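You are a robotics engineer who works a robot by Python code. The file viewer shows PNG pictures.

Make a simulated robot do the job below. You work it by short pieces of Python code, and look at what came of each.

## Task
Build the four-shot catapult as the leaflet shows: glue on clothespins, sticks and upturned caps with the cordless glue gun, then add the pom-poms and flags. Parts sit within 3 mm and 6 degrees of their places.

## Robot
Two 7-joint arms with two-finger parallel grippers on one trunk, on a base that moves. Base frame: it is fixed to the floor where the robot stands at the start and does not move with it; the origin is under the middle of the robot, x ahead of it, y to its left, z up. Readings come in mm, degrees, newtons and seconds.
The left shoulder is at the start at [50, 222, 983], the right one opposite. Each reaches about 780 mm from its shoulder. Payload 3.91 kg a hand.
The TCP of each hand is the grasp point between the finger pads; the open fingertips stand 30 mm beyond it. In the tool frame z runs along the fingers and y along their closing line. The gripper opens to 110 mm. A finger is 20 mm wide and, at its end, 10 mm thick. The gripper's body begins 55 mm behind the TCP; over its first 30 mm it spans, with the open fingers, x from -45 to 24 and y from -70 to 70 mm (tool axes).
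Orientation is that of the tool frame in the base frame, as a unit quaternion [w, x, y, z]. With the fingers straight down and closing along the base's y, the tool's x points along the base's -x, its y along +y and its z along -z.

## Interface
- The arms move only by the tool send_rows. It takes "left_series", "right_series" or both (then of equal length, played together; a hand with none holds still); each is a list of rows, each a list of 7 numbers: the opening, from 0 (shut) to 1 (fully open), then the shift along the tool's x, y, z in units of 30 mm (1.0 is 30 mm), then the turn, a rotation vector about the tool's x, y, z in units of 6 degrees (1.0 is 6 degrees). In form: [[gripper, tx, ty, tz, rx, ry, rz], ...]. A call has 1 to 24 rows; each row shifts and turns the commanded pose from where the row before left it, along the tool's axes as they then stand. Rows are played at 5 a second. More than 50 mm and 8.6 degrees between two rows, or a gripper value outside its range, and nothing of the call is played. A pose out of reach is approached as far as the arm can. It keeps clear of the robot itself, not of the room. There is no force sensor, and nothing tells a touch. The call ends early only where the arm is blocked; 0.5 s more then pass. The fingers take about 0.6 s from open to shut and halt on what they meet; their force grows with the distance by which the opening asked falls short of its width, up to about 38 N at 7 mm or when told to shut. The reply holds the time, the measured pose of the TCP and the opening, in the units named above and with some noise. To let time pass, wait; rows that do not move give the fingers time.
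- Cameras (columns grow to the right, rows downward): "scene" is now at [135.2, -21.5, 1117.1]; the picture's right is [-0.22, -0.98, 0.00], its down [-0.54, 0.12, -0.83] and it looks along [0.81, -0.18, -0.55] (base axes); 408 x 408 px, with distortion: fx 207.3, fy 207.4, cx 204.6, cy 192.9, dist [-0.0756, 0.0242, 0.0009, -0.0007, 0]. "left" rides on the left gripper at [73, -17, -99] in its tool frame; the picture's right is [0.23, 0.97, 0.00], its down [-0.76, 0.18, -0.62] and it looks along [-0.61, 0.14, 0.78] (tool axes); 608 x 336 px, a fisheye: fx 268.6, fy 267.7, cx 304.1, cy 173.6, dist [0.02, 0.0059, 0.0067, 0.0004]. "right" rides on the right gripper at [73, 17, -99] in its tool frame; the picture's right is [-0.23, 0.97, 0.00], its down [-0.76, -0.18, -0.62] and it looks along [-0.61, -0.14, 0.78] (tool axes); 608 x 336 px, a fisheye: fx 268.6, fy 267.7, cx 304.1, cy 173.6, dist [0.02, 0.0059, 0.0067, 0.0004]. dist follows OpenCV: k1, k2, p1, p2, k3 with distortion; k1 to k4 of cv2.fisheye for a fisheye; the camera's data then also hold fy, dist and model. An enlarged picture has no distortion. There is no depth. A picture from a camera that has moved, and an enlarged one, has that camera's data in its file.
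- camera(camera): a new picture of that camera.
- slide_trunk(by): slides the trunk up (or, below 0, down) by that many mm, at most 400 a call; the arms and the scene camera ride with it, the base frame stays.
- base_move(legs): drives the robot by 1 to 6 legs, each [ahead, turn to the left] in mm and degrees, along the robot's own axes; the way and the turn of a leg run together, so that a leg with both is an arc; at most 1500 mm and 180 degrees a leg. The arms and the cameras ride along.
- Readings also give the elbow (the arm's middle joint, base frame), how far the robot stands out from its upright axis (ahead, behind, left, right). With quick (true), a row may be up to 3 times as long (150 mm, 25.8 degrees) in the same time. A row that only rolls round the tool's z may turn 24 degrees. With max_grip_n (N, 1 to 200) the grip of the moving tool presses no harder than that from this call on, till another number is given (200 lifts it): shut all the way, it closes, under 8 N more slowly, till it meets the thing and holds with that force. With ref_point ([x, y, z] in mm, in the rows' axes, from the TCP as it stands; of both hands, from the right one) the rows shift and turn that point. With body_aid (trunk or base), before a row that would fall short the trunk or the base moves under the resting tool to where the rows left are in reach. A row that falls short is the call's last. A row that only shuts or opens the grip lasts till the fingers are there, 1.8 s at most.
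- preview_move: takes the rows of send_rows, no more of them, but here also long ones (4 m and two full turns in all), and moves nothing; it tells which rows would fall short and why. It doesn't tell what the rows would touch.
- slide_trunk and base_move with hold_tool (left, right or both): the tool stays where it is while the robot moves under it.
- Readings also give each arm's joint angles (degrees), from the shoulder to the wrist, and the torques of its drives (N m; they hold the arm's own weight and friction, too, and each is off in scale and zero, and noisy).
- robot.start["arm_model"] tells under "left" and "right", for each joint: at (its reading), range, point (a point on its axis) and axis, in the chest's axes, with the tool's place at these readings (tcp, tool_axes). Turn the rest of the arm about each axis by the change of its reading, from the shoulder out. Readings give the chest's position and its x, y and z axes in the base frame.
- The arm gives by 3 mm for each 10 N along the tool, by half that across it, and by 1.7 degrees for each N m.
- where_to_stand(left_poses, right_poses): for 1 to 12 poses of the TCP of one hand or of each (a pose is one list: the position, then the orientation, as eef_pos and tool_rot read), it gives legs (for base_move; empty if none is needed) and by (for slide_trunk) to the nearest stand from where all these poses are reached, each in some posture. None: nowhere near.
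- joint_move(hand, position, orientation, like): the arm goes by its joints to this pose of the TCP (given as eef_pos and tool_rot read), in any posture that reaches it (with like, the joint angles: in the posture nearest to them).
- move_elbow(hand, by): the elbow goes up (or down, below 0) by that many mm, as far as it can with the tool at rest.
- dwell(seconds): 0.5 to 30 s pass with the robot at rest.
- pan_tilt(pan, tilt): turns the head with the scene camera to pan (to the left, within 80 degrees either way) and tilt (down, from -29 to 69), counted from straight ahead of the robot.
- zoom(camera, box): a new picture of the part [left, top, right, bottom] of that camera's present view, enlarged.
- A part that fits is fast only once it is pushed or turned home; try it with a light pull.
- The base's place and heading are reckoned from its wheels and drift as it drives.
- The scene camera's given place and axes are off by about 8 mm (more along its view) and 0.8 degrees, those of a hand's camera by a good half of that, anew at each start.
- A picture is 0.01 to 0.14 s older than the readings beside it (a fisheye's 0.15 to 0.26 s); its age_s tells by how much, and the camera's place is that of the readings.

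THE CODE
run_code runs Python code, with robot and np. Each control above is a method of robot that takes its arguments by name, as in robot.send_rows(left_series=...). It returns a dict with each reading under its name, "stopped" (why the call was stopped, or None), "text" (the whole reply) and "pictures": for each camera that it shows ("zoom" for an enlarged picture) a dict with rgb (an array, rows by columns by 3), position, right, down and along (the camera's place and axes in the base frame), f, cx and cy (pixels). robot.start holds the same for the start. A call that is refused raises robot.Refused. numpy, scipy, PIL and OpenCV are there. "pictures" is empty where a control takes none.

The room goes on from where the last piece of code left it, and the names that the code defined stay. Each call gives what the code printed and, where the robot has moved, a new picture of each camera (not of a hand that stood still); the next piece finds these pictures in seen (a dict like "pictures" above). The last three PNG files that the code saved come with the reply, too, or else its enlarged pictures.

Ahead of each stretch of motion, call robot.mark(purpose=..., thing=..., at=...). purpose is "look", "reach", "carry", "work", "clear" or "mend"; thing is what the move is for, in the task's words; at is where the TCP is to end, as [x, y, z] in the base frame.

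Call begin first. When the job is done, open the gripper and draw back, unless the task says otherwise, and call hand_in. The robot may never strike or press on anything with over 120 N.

Request:
begin()

```text
The code runs in /workdir/runs/start0.
time: 0.0
left_eef_pos: [499.1, 79.1, 1104.8]
left_tool_rot: [0.0, 0.0, 1.0, 0.0]
left_finger_gap: 110.2
left_joint angles: [128.0, 4.2, -99.4, 38.8, -60.1, 115.2, -141.7]
left_joint torques: [9.34, 0.47, 4.12, -1.59, 0.13, -0.07, -0.17]
left_elbow: [286.9, 225.4, 1162.6]
right_eef_pos: [329.4, -328.3, 1167.7]
right_tool_rot: [0.0, -0.001, 1.0, 0.0]
right_finger_gap: 110.2
right_joint angles: [-4.2, 141.6, 32.7, 78.4, -38.3, 115.2, -161.4]
right_joint torques: [4.56, 7.24, 4.12, -4.53, -0.07, -0.01, 0.05]
right_elbow: [84.6, -398.3, 1219.9]
trunk travel left (down, up): [-225.0, 257.0]
robot x, y, heading: [2.3, 0.5, 0.2]
stands out: [547.0, 293.0, 293.0, 470.0]
chest position: [0.1, -0.8, 982.0]
chest axes: [[1.0, 0.0, 0.0], [0.0, 1.0, 0.0], [0.0, 0.0, 1.0]]
head pan, tilt: [-12.7, 33.4]
at 0 s; pictures: scene, right, left
```

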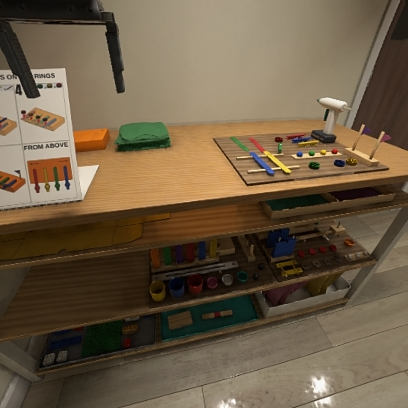

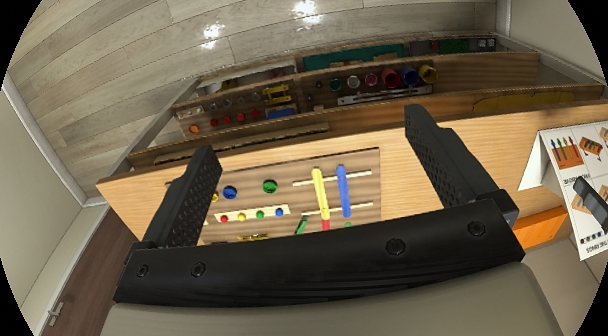

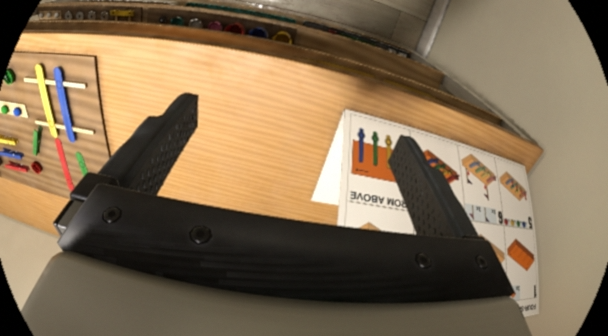

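```python
import json
print({k:v for k,v in robot.start.items() if k not in ('pictures','text')})
r=robot.zoom(camera='scene',box=[0,60,140,210])
r=robot.zoom(camera='scene',box=[200,80,408,200])
r=robot.zoom(camera='left',box=[300,90,560,330])
```

```text
{'stopped': None, 'time': 0.0, 'left_eef_pos': [499.1, 79.1, 1104.8], 'left_tool_rot': [0.0, 0.0, 1.0, 0.0], 'left_finger_gap': 110.2, 'left_joint angles': [128.0, 4.2, -99.4, 38.8, -60.1, 115.2, -141.7], 'left_joint torques': [9.34, 0.47, 4.12, -1.59, 0.13, -0.07, -0.17], 'left_elbow': [286.9, 225.4, 1162.6], 'right_eef_pos': [329.4, -328.3, 1167.7], 'right_tool_rot': [0.0, -0.001, 1.0, 0.0], 'right_finger_gap': 110.2, 'right_joint angles': [-4.2, 141.6, 32.7, 78.4, -38.3, 115.2, -161.4], 'right_joint torques': [4.56, 7.24, 4.12, -4.53, -0.07, -0.01, 0.05], 'right_elbow': [84.6, -398.3, 1219.9], 'trunk travel left (down, up)': [-225.0, 257.0], 'robot x, y, heading': [2.3, 0.5, 0.2], 'stands out': [547.0, 293.0, 293.0, 470.0], 'chest position': [0.1, -0.8, 982.0], 'chest axes': [[1.0, 0.0, 0.0], [0.0, 1.0, 0.0], [0.0, 0.0, 1.0]], 'head pan, tilt': [-12.7, 33.4], 'arm_model': {'left': {'at': [128.05, 4.17, -99.43, 38.83, -60.07, 115.16, -141.74], 'range': [[-66.0, 170.0], [-23.0, 147.0], [-147.0, 147.0], [2.0, 144.0], [-164.0, 164.0], [-115.0, 115.0], [-172.0, 172.0]], 'point': [[50.0, 157.8, 0.0], [50.0, 222.2, 0.0], [120.1, 228.7, 54.9], [286.9, 224.2, 181.2], [359.8, 188.8, 229.5], [498.9, 79.1, 312.8], [499.0, 79.0, 257.8]], 'axis': [[0.0, -1.0, 0.0], [-0.6163, 0.0, 0.7875], [-0.7854, -0.0726, -0.6147], [0.5986, 0.1634, -0.7842], [-0.7106, 0.5603, -0.4256], [0.6192, 0.7853, 0.0001], [-0.0004, 0.0002, 1.0]], 'slides': [False, False, False, False, False, False, False], 'tcp': [499.0, 79.0, 122.8], 'tool_axes': [[-1.0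, -0.0001, -0.0004], [-0.0001, 1.0, -0.0002], [0.0004, -0.0002, -1.0]]}, 'right': {'at': [-4.22, 141.59, 32.74, 78.37, -38.3, 115.16, -161.38], 'range': [[-66.0, 170.0], [-23.0, 147.0], [-147.0, 147.0], [2.0, 144.0], [-164.0, 164.0], [-115.0, 115.0], [-172.0, 172.0]], 'point': [[50.0, -157.8, 0.0], [50.0, -222.2, 0.0], [55.1, -277.7, 69.8], [84.4, -398.7, 238.0], [161.1, -385.8, 291.4], [329.0, -329.1, 374.7], [329.0, -329.1, 319.7]], 'axis': [[0.0, -1.0, 0.0], [-0.9973, 0.0, 0.0736], [0.0577, -0.6213, 0.7814], [-0.501, 0.659, 0.561], [0.8574, 0.2899, 0.4251], [-0.3203, 0.9473, 0.0], [0.0, 0.0, -1.0]], 'slides': [False, False, False, False, False, False, False], 'tcp': [329.0, -329.1, 184.7], 'tool_axes': [[-1.0, -0.001, 0.0], [-0.001, 1.0, 0.0], [0.0, 0.0, -1.0]]}}}
at 0 s; pictures: 002_zoom.png, 003_zoom.png, 004_zoom.png
```

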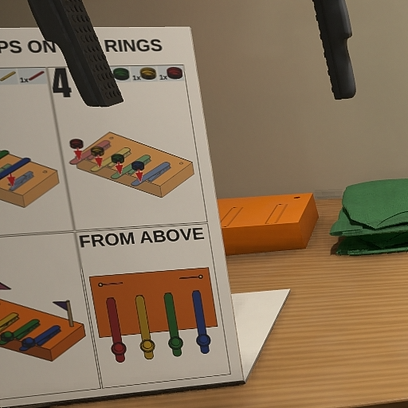

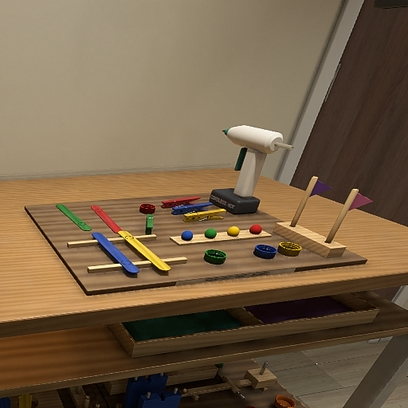

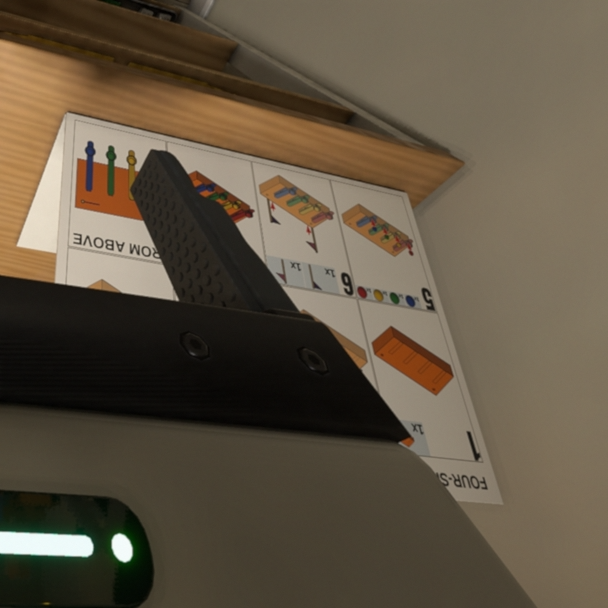

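```python
robot.mark(purpose='look',thing='leaflet',at=[499,79,1105])
r=robot.pan_tilt(pan=25,tilt=22)
print(r['text'])
```

```text
time: 1.4
left_eef_pos: [499.1, 79.1, 1104.8]
left_tool_rot: [0.0, 0.0, 1.0, 0.0]
left_finger_gap: 110.2
left_joint angles: [128.0, 4.2, -99.4, 38.8, -60.1, 115.2, -141.7]
left_joint torques: [9.38, 0.51, 4.1, -1.6, 0.13, -0.05, -0.16]
left_elbow: [286.9, 225.4, 1162.6]
right_eef_pos: [329.4, -328.3, 1167.7]
right_tool_rot: [0.0, -0.001, 1.0, 0.0]
right_finger_gap: 110.2
right_joint angles: [-4.2, 141.6, 32.7, 78.4, -38.3, 115.2, -161.4]
right_joint torques: [4.58, 7.13, 4.22, -4.4, -0.06, 0.0, 0.07]
right_elbow: [84.6, -398.3, 1219.9]
trunk travel left (down, up): [-225.0, 257.0]
robot x, y, heading: [2.3, 0.5, 0.2]
stands out: [547.0, 293.0, 293.0, 470.0]
chest position: [0.1, -0.8, 982.0]
chest axes: [[1.0, 0.0, 0.0], [0.0, 1.0, 0.0], [0.0, 0.0, 1.0]]
head pan, tilt: [24.9, 22.0]
at 1 s; pictures: scene
```

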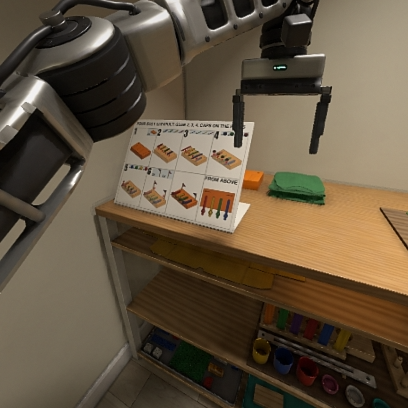

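```python
from PIL import Image
import cv2
def save(p,name,scale=1):
    a=p['rgb'] if isinstance(p,dict) else p
    im=Image.fromarray(np.asarray(a).astype(np.uint8))
    if scale!=1: im=im.resize((int(im.width*scale),int(im.height*scale)),Image.LANCZOS)
    im.save(name)
def zoom(cam,box):
    r=robot.zoom(camera=cam,box=list(box)); return r['pictures']['zoom']
z1=zoom('scene',[120,112,190,182]); z2=zoom('scene',[180,112,255,187]); z3=zoom('scene',[110,160,180,230]); z4=zoom('scene',[168,165,243,240])
save(np.hstack([z1['rgb'],z2['rgb']]),'a.png',2)
save(np.hstack([z3['rgb'],z4['rgb']]),'b.png',2)
print({k:v for k,v in z1.items() if k!='rgb'})
```

```text
{'position': array([ 132.9,   43.2, 1137. ]), 'right': array([ 0.4214, -0.9069,  0.    ]), 'down': array([-0.3403, -0.1581, -0.9269]), 'along': array([ 0.8406,  0.3906, -0.3752]), 'f': 1175.7, 'cx': 490.5, 'cy': 469.6, 'age_s': 0.061}
at 1 s; pictures: a.png, b.png
```

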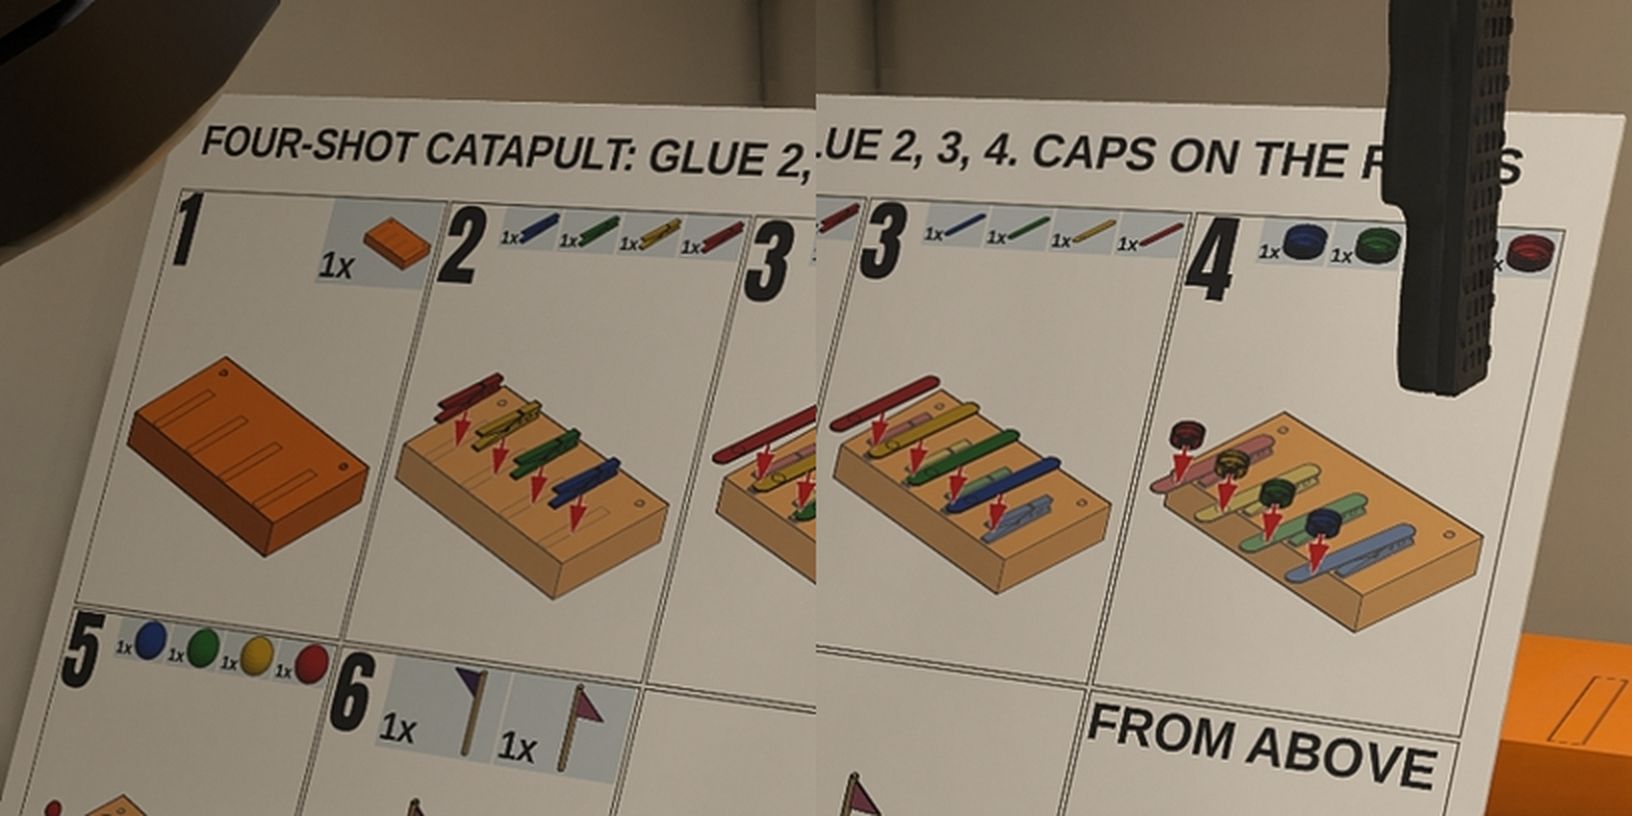

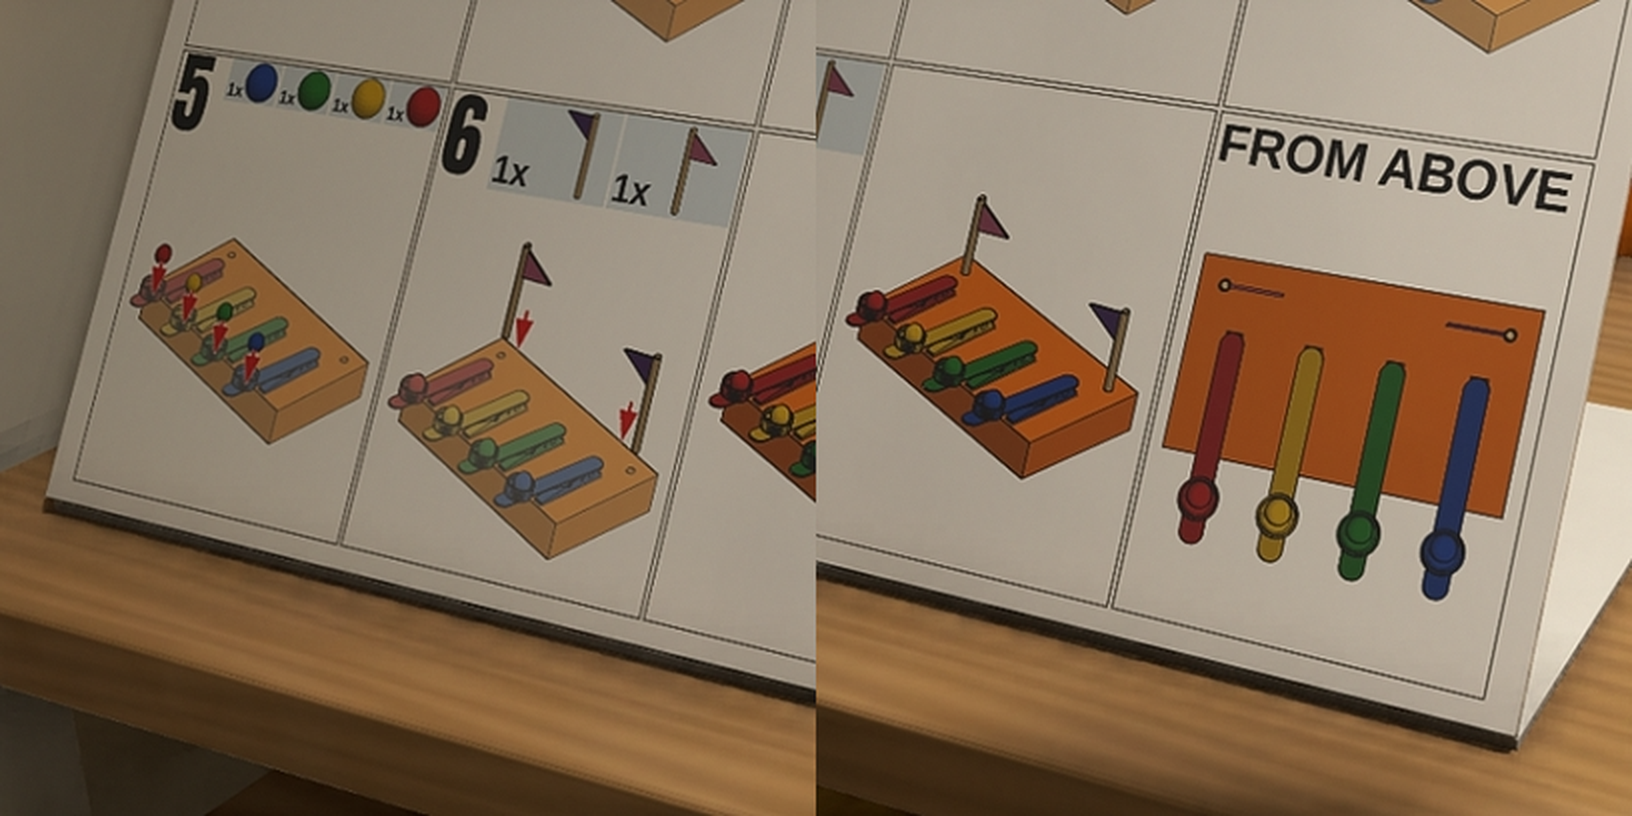

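```python
z1=zoom('scene',[146,128,186,168]); z2=zoom('scene',[176,128,216,168])
save(np.hstack([z1['rgb'],z2['rgb']]),'a.png',2)
z3=zoom('scene',[195,180,240,225]); z4=zoom('scene',[165,175,210,220])
save(np.hstack([z3['rgb'],z4['rgb']]),'b.png',2)
z5=zoom('scene',[225,150,335,260]);z6=zoom('scene',[205,130,250,175])
save(np.hstack([z5['rgb'],z6['rgb']]),'c.png',2)
```

```text
at 1 s; pictures: a.png, b.png, c.png
```

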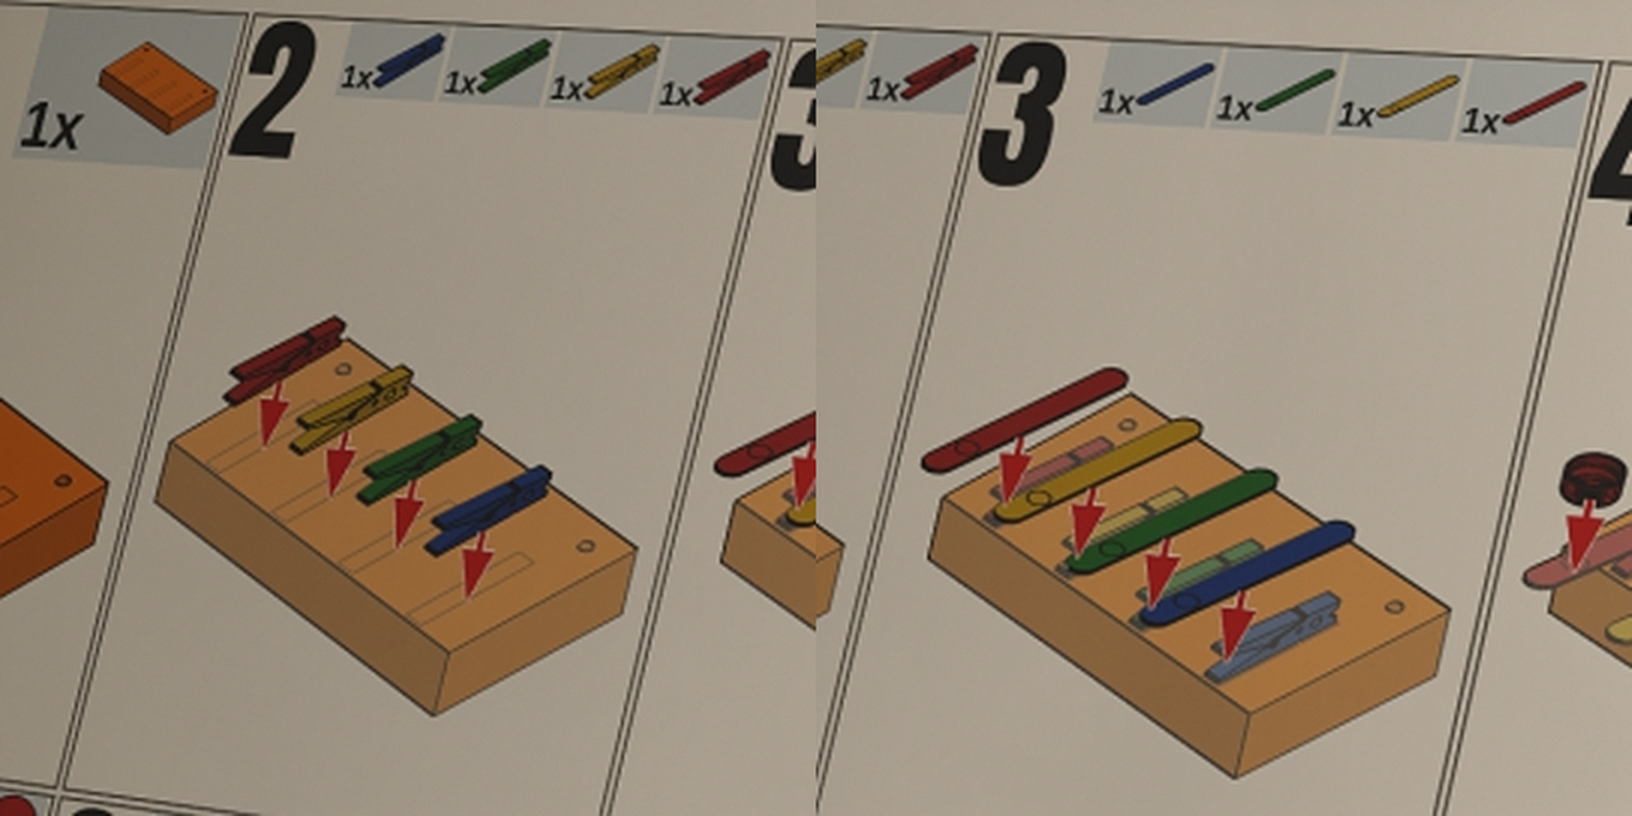

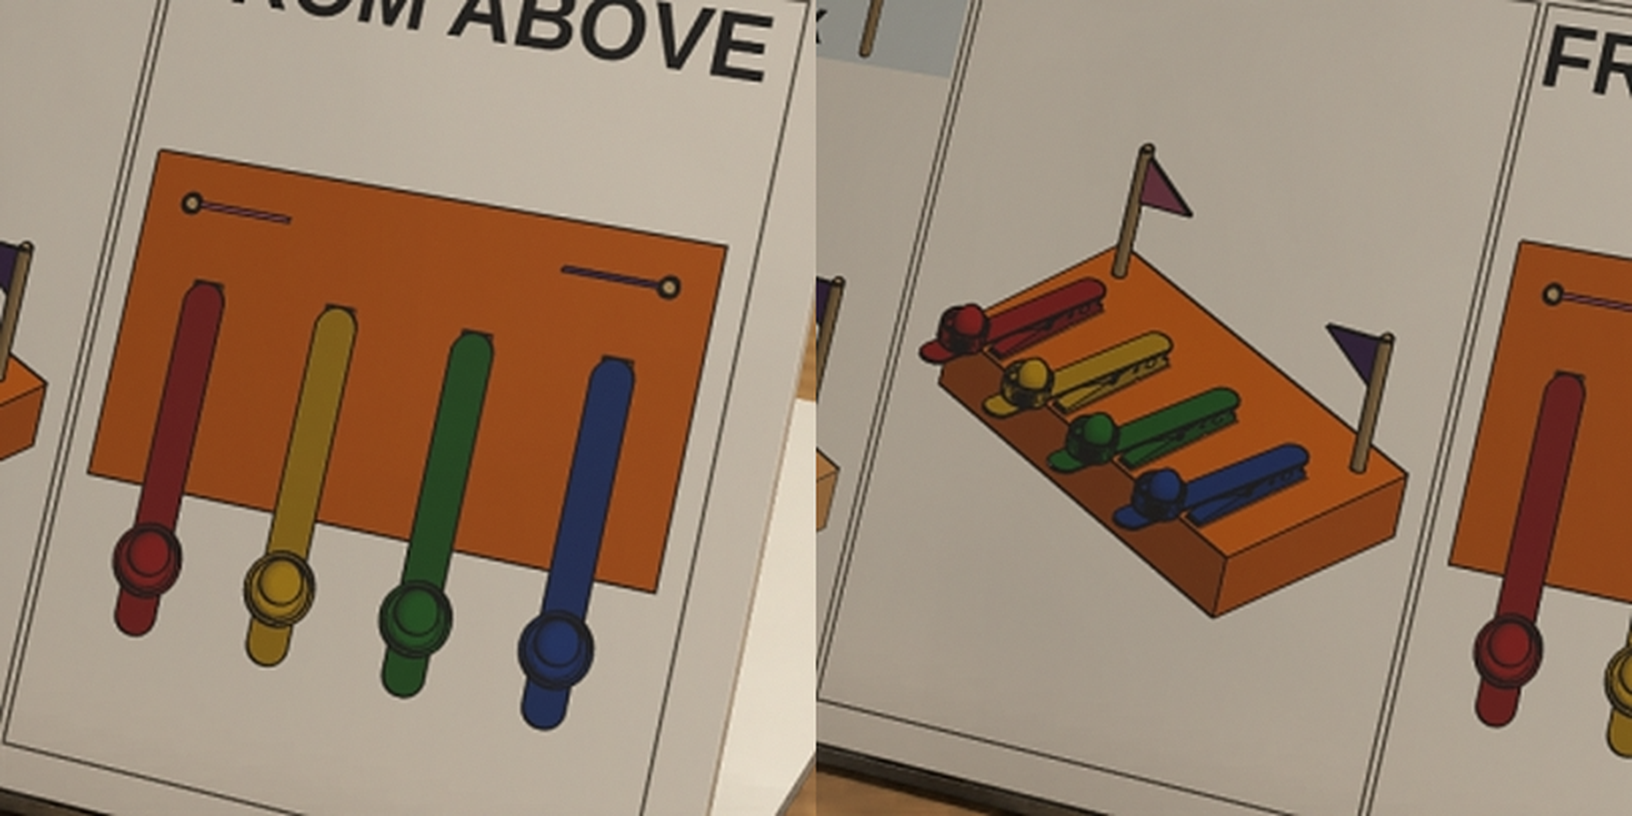

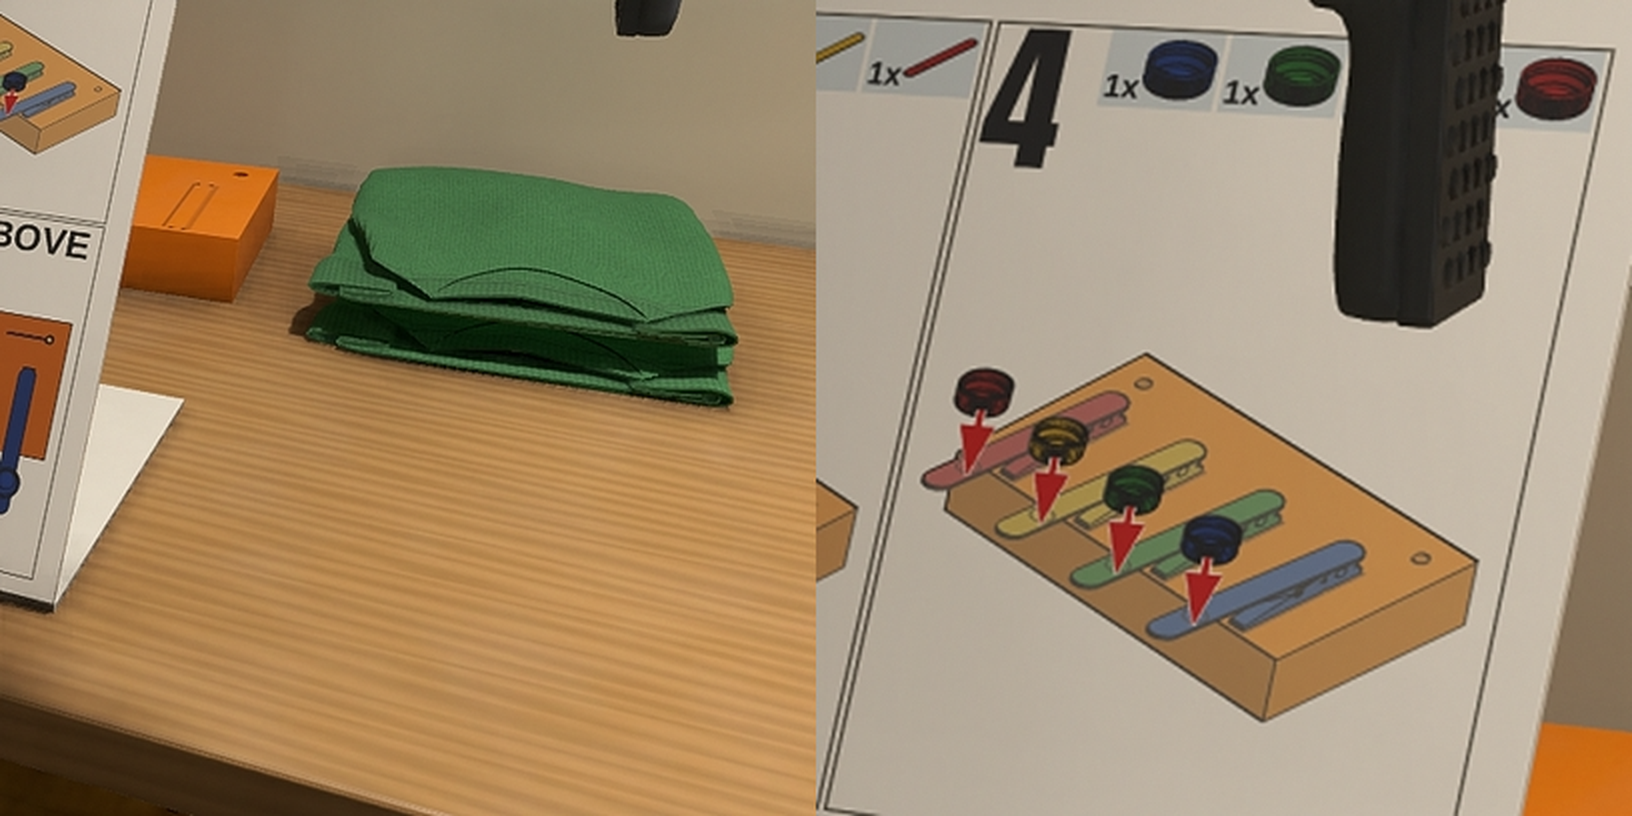

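```python
from scipy.spatial.transform import Rotation as Rot
from scipy.optimize import least_squares
np.set_printoptions(precision=2,suppress=True,linewidth=160)
for k,p in robot.start['pictures'].items(): print(k,{a:b for a,b in p.items() if a!='rgb'})
def Rc(p): return np.array([p['right'],p['down'],p['along']],float).T
def ray(p,uv):
    uv=np.array(uv,float).reshape(-1,1,2)
    K=np.array([[p['f'],0,p['cx']],[0,p.get('fy',p['f']),p['cy']],[0,0,1.]])
    if 'dist' in p and p['dist'] is not None:
        d=np.array(p['dist'],float)
        if len(d)==4: n=cv2.fisheye.undistortPoints(uv,K,d)
        else: n=cv2.undistortPoints(uv,K,d)
        n=n.reshape(-1,2)
    else:
        n=(uv.reshape(-1,2)-[K[0,2],K[1,2]])/[K[0,0],K[1,1]]
    v=np.c_[n,np.ones(len(n))]@Rc(p).T
    v/=np.linalg.norm(v,axis=1)[:,None]
    return v if len(v)>1 else v[0]
def proj(p,X):
    X=np.array(X,float).reshape(-1,3)
    c=(X-np.array(p['position']))@Rc(p)
    K=np.array([[p['f'],0,p['cx']],[0,p.get('fy',p['f']),p['cy']],[0,0,1.]])
    if 'dist' in p and p['dist'] is not None:
        d=np.array(p['dist'],float)
        if len(d)==4: u,_=cv2.fisheye.projectPoints(c.reshape(-1,1,3),np.zeros(3),np.zeros(3),K,d)
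        else: u,_=cv2.projectPoints(c.reshape(-1,1,3),np.zeros(3),np.zeros(3),K,d)
        u=u.reshape(-1,2)
    else: u=c[:,:2]/c[:,2:]*[K[0,0],K[1,1]]+[K[0,2],K[1,2]]
    return u if len(u)>1 else u[0]
def onz(p,uv,z):
    v=ray(p,uv); o=np.array(p['position'],float)
    return o+v*((z-o[2])/v[...,2])[...,None]
def tri(obs):
    A=np.zeros((3,3));b=np.zeros(3)
    for p,uv in obs:
        v=ray(p,uv);M=np.eye(3)-np.outer(v,v);A+=M;b+=M@np.array(p['position'],float)
    X=np.linalg.solve(A,b)
    res=[float(np.linalg.norm(np.cross(X-np.array(p['position']),ray(p,uv)))) for p,uv in obs]
    return X,np.round(res,1)
S0=robot.start['pictures']
ZS1={'b':z5}
zr=zoom('right',[170,130,400,260]); zl=zoom('left',[0,40,130,210])
save(zr,'a.png',2); save(zl,'b.png',2)
print(zr['rgb'].shape,zl['rgb'].shape)
```

```text
scene {'position': array([ 135.2,  -21.5, 1117.1]), 'right': array([-0.22, -0.98,  0.  ]), 'down': array([-0.54,  0.12, -0.83]), 'along': array([ 0.81, -0.18, -0.55]), 'f': 207.3, 'cx': 204.6, 'cy': 192.9, 'fy': 207.4, 'dist': array([-0.08,  0.02,  0.  , -0.  ,  0.  ]), 'model': 'radial', 'age_s': 0.082}
right {'position': array([ 256.6, -311.9, 1266.7]), 'right': array([0.23, 0.97, 0.  ]), 'down': array([ 0.76, -0.18,  0.62]), 'along': array([ 0.61, -0.14, -0.78]), 'f': 268.6, 'cx': 304.1, 'cy': 173.6, 'fy': 267.7, 'dist': array([0.02, 0.01, 0.01, 0.  ]), 'model': 'fisheye', 'age_s': 0.221}
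left {'position': array([ 426.1,   64.1, 1204.2]), 'right': array([-0.23,  0.97, -0.  ]), 'down': array([0.76, 0.18, 0.62]), 'along': array([ 0.61,  0.14, -0.78]), 'f': 268.6, 'cx': 304.1, 'cy': 173.6, 'fy': 267.7, 'dist': array([0.02, 0.01, 0.01, 0.  ]), 'model': 'fisheye', 'age_s': 0.182}
(608, 608, 3) (608, 608, 3)
at 1 s; pictures: a.png, b.png
```

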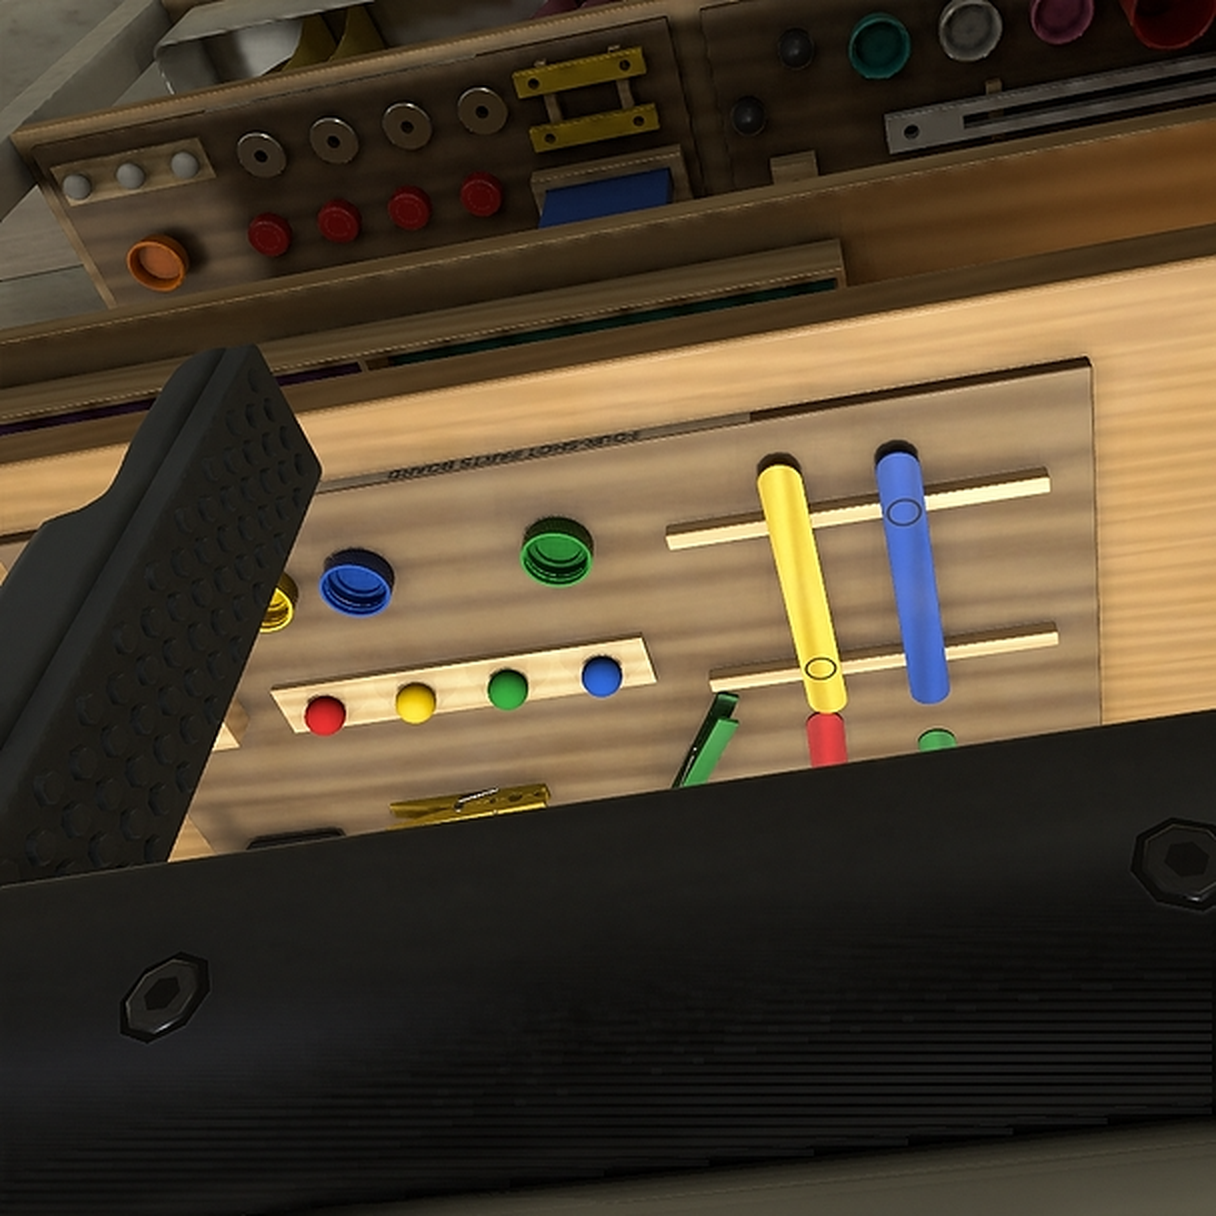

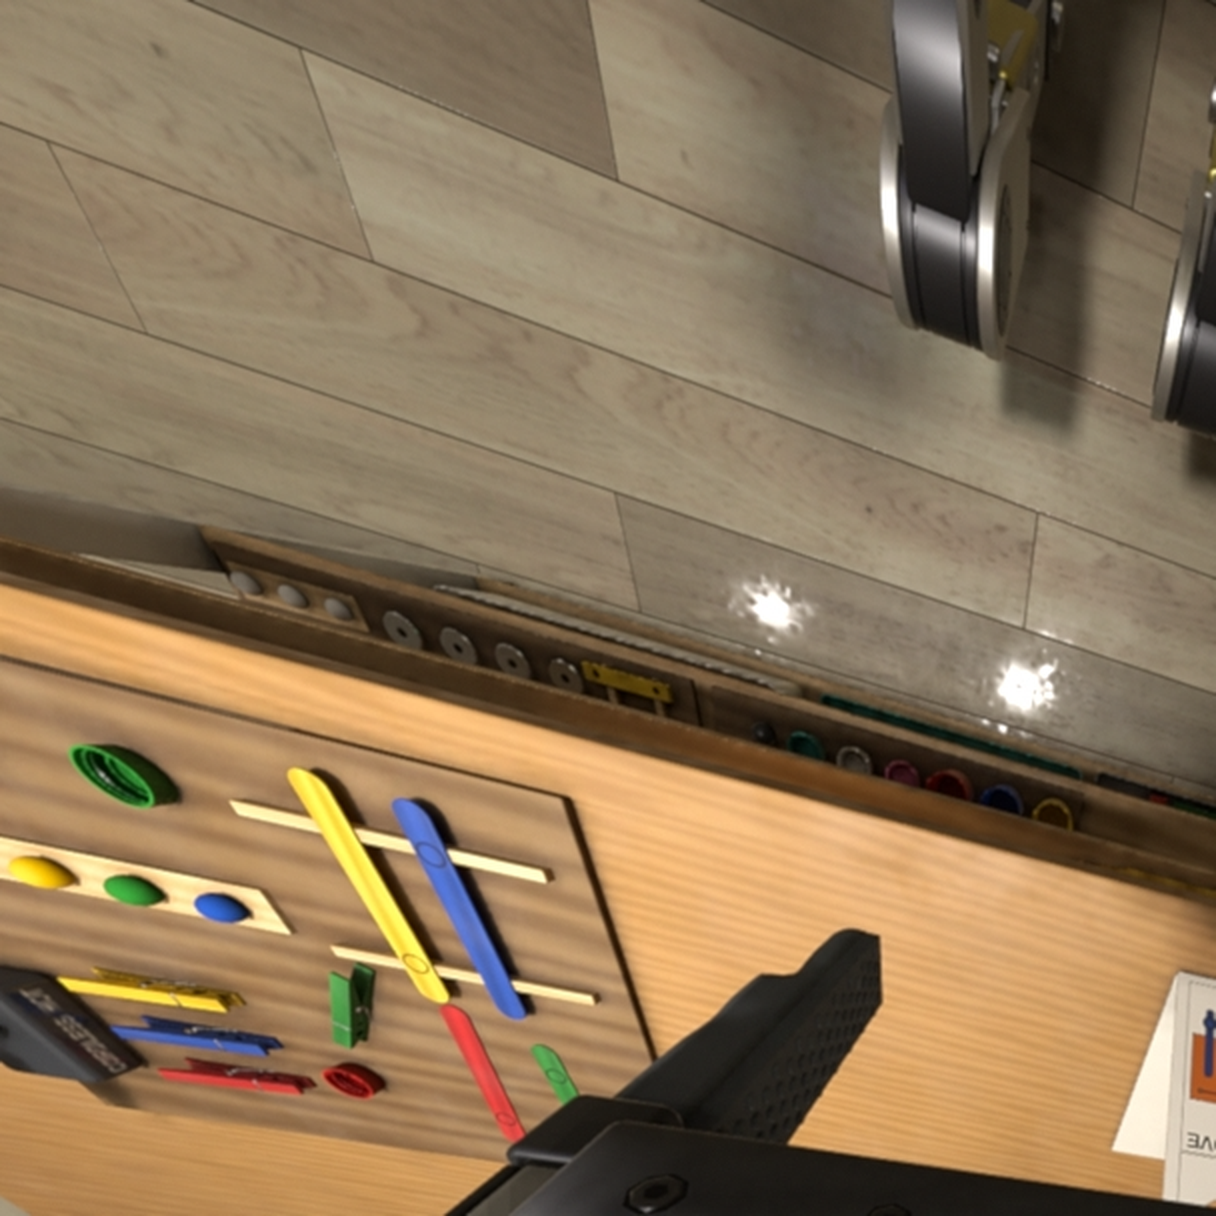

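```python
def h(x,y,s=2): return ((x+.5)/s-.5,(y+.5)/s-.5)
for n,a,b in [('bluepom',(601,676),(221,908)),('greenpom',(507,689),(133,890)),('corner',(1090,365),(564,797)),('bluering',(904,511),(431,853)),('yelring',(821,668),(416,963)),('rail',(1049,491),(548,881)),('rail2',(670,549),(236,812))]:
    print(n,tri([(zr,h(*a)),(zl,h(*b))]))
robot.mark(purpose='look',thing='parts board',at=[329,-328,1168])
r=robot.pan_tilt(pan=-42,tilt=25)
```

```text
bluepom (array([ 658.5 , -460.1 ,  870.23]), array([1.7, 1.7]))
greenpom (array([ 656.84, -503.77,  870.73]), array([2., 2.]))
corner (array([ 547.16, -234.97,  855.57]), array([1.4, 1.4]))
bluering (array([ 593.11, -314.09,  868.4 ]), array([0.2, 0.2]))
yelring (array([ 676.06, -363.09,  868.54]), array([0.6, 0.6]))
rail (array([ 598.09, -255.89,  864.66]), array([1.1, 1.1]))
rail2 (array([ 592.33, -411.1 ,  868.5 ]), array([0.6, 0.6]))
at 3 s; pictures: scene
```

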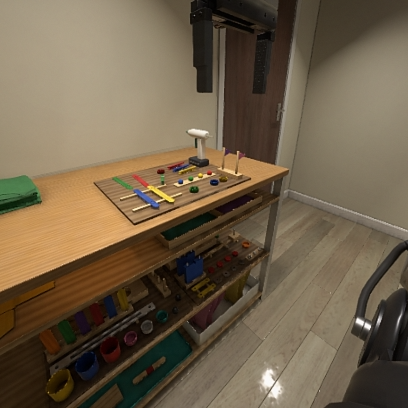

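```python
P2=seen['scene']
g1=zoom('scene',[172,115,240,183]); g2=zoom('scene',[190,140,258,208]); g3=zoom('scene',[105,155,185,235]); g4=zoom('scene',[145,150,213,218])
save(np.hstack([g1['rgb'],g2['rgb']]),'a.png',2)
save(np.hstack([g3['rgb'],g4['rgb']]),'b.png',2)
```

```text
at 3 s; pictures: a.png, b.png
```

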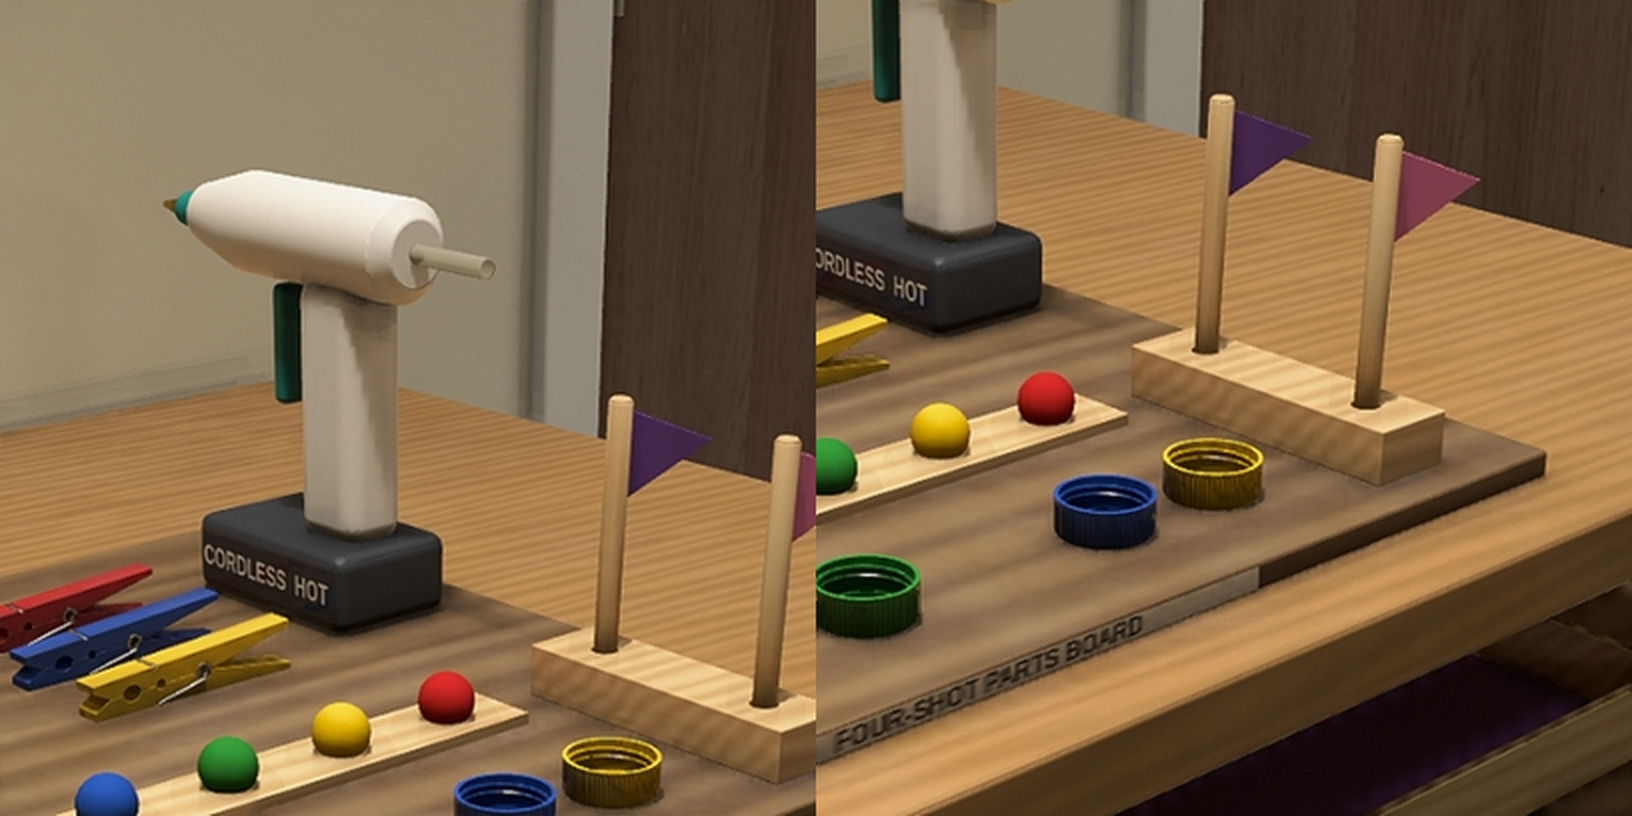

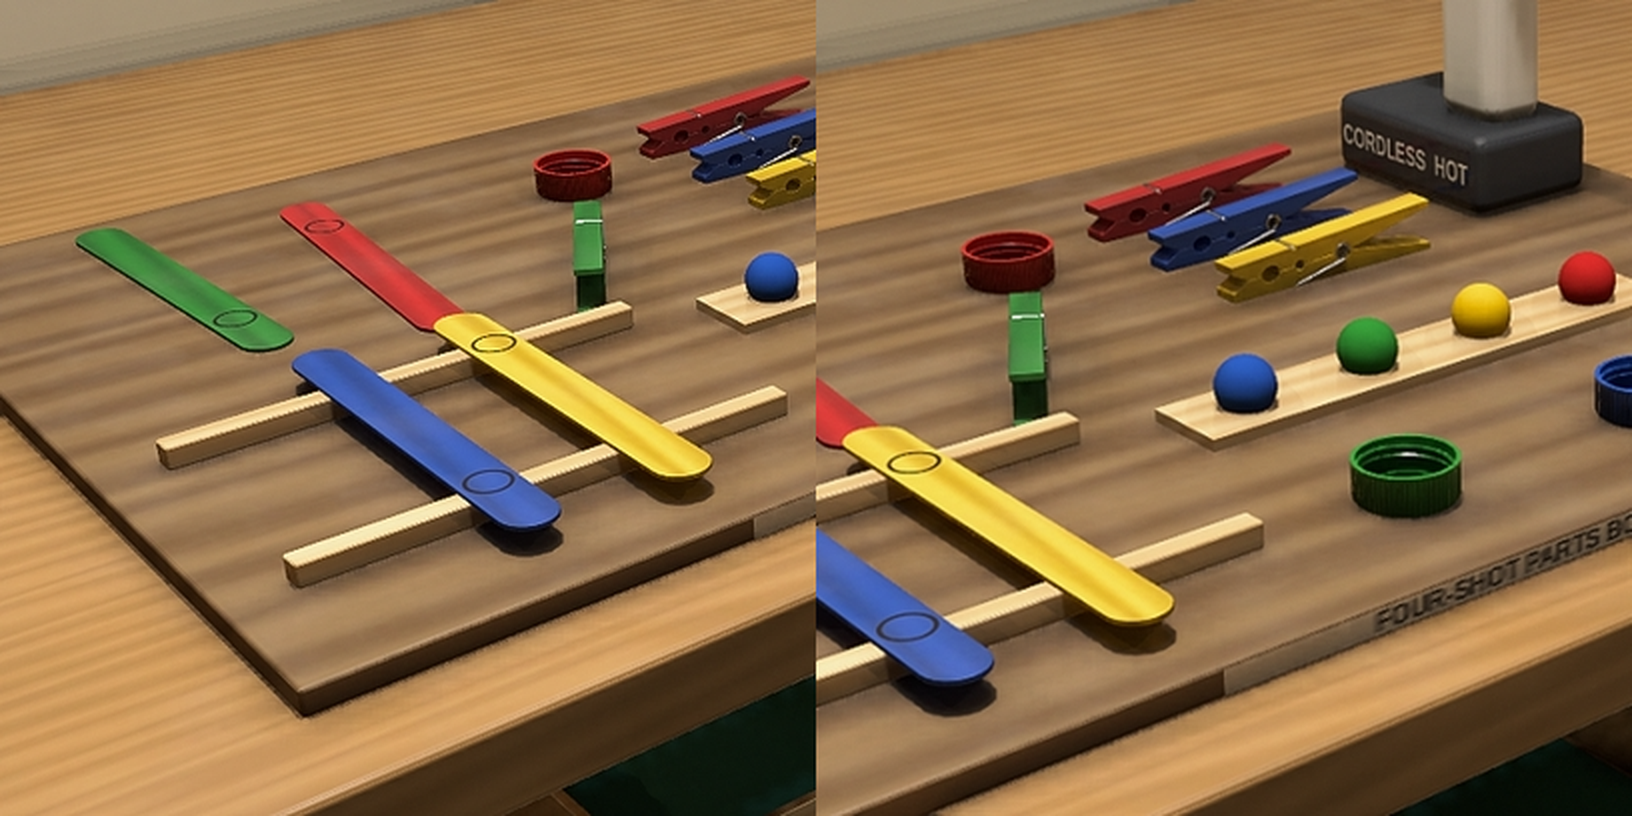

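```python
def hz(x,y): return h(x-816 if x>=816 else x,y)
Z=858
print('board corners',onz(P2,[(134.5,222),(94,182),(251,177.5)],Z))
for n,p,uv,z in [('bluepom',g4,(1245,383),872),('greenpom',g4,(1367,345),872),('yelpom',g4,(1481,310),872),('redpom',g4,(1587,277),872),
  ('corner',g3,(300,691),858),('bluering',g3,(489,482),868),('yelring',g3,(494,343),868),('grnring',g3,(236,319),860),('redring',g3,(323,226),860),
  ('blue e1',g3,(540,522),868),('blue e2',g3,(310,352),868),('green e1',g3,(277,346),860),('green e2',g3,(90,231),860),
  ('redcap',g4,(1008,246),870),('grncap',g4,(1406,457),870),('blucap',g2,(1105,495),870),('yelcap',g2,(1213,457),870),
  ('gun base near corner',g1,(337,632),858),('gun base far-left',g1,(205,588),858),('gun base near right',g1,(441,604),858),
  ('ypin nose',g4,(1226,301),858),('ypin tail',g4,(1431,249),858),('flag1',g2,(1207,350),876),('flag2',g2,(1366,404),876)]:
    print(n,onz(p,hz(*uv),z))
for n,uv in [('block FR bottom',(234,301)),('stand FR',(55,612)),('stand BR',(183,401)),('cloth FL',(305,338)),('cloth FR',(732,406)),('edge',(0,705)),('wall',(320,188))]:
    print(n,onz(z5,hz(*uv),850))
print(onz(z5,hz(238,238),890),onz(z5,hz(279,169),890))
print(onz(S0['scene'],[(0,232),(200,207),(400,177),(200,122),(350,125)],850))
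```

```text
board corners [[ 539.85 -223.09  858.  ]
 [ 883.95 -226.81  858.  ]
 [ 534.16 -678.09  858.  ]]
bluepom [ 646.06 -438.23  872.  ]
greenpom [ 646.24 -482.06  872.  ]
yelpom [ 646.08 -525.91  872.  ]
redpom [ 646.24 -569.97  872.  ]
corner [ 536.47 -219.85  858.  ]
bluering [ 584.26 -297.82  868.  ]
yelring [ 667.61 -346.05  868.  ]
grnring [ 759.72 -300.49  860.  ]
redring [ 823.28 -361.18  860.  ]
blue e1 [ 554.9  -296.48  868.  ]
blue e2 [ 699.88 -299.89  868.  ]
green e1 [ 729.29 -301.09  860.  ]
green e2 [ 876.03 -294.87  860.  ]
redcap [ 798.82 -454.09  870.  ]
grncap [ 579.48 -441.87  870.  ]
blucap [ 578.69 -529.61  870.  ]
yelcap [ 578.86 -574.53  870.  ]
gun base near corner [ 750.81 -614.85  858.  ]
gun base far-left [ 824.21 -612.63  858.  ]
gun base near right [ 750.09 -665.04  858.  ]
ypin nose [ 735.85 -495.19  858.  ]
ypin tail [ 731.05 -577.02  858.  ]
flag1 [ 636.25 -632.29  876.  ]
flag2 [ 568.   -630.69  876.  ]
block FR bottom [884.99 169.09 850.  ]
stand FR [559.1  164.47 850.  ]
stand BR [748.9  164.43 850.  ]
cloth FL [848.53 126.22 850.  ]
cloth FR [848.36 -62.22 850.  ]
edge [501.5  164.08 850.  ]
wall [1117.04  159.66  850.  ]
[871.16 168.05 890.  ] [1009.43  171.65  890.  ]
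[[ 485.14  297.77  850.  ]
 [ 479.61  -89.3   850.  ]
 [ 489.33 -667.42  850.  ]
 [1158.88 -229.48  850.  ]
 [ 978.98 -968.46  850.  ]]
at 3 s; pictures: none, as the robot has not moved
```

```python
# rectify the top view using the block's drawn rectangle (z3 picture)
c=[h(160,150),h(727,246),h(656,593),h(88,472)]
v=ray(z3,c)
d1=np.cross(np.cross(v[0],v[1]),np.cross(v[3],v[2])); d2=np.cross(np.cross(v[0],v[3]),np.cross(v[1],v[2]))
d1/=np.linalg.norm(d1); d2/=np.linalg.norm(d2); n=np.cross(d1,d2); print(d1,d2,n,d1@d2)
def onpl(p,uv):
    v=ray(p,uv); return v*(1/(v@n))[...,None]
Cq=onpl(z3,c); W=np.linalg.norm(Cq[1]-Cq[0]); D=np.linalg.norm(Cq[3]-Cq[0]); print('aspect',W/D)
H=cv2.getPerspectiveTransform(np.float32(c),np.float32([[0,0],[W/D,0],[W/D,1],[0,1]]))
def lf(x,y): return cv2.perspectiveTransform(np.float32([[h(x,y)]]),H)[0,0]
np.set_printoptions(precision=3)
for nme,uv in [('flagL',(192,203)),('flagR',(669,287)),('red top',(208,282)),('red end',(132,636)),('red cap',(147,560)),('blue top',(617,357)),('blue end',(541,730)),('blue cap',(556,651)),('yel top',(341,306)),('grn top',(477,331))]: print(nme,lf(*uv))
k=5;Hs=np.array([[140*k,0,60],[0,140*k,60],[0,0,1]])@H
save(cv2.warpPerspective(z3['rgb'],Hs,(1350,1200),flags=cv2.INTER_CUBIC),'a.png')
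down=[0,0,1,0]
for P in ([800,-300,890],[850,-300,890],[950,290,900]):
    for side in ('left_poses','right_poses'):
        try: print(P,side,robot.where_to_stand(**{side:[P+down]})['text'][:300])
        except Exception as e: print(e)
```

```text
[ 0.04  1.   -0.01] [-0.52 -0.   -0.85] [-0.85  0.04  0.52] -0.013787857838356567
aspect 1.8071714380112733
flagL [0.144 0.143]
flagR [1.664 0.144]
red top [0.252 0.37 ]
red end [0.259 1.447]
red cap [0.254 1.219]
blue top [1.555 0.367]
blue end [1.559 1.443]
blue cap [1.555 1.218]
yel top [0.69  0.368]
grn top [1.124 0.367]
[800, -300, 890] left_poses legs: [[0.0, -56.3], [270.4, 0.0], [0.0, -3.7]]
by: 0.0
[800, -300, 890] right_poses legs: [[0.0, -26.6], [167.7, 0.0], [0.0, 86.6]]
by: 0.0
[850, -300, 890] left_poses legs: [[0.0, -63.4], [335.4, 0.0], [0.0, 3.4]]
by: 100.0
[850, -300, 890] right_poses legs: [[0.0, -56.3], [270.4, 0.0], [0.0, 116.3]]
by: 100.0
[950, 290, 900] left_poses legs: None
by: None
[950, 290, 900] right_poses legs: None
by: None
at 3 s; pictures: scene, a.png
```

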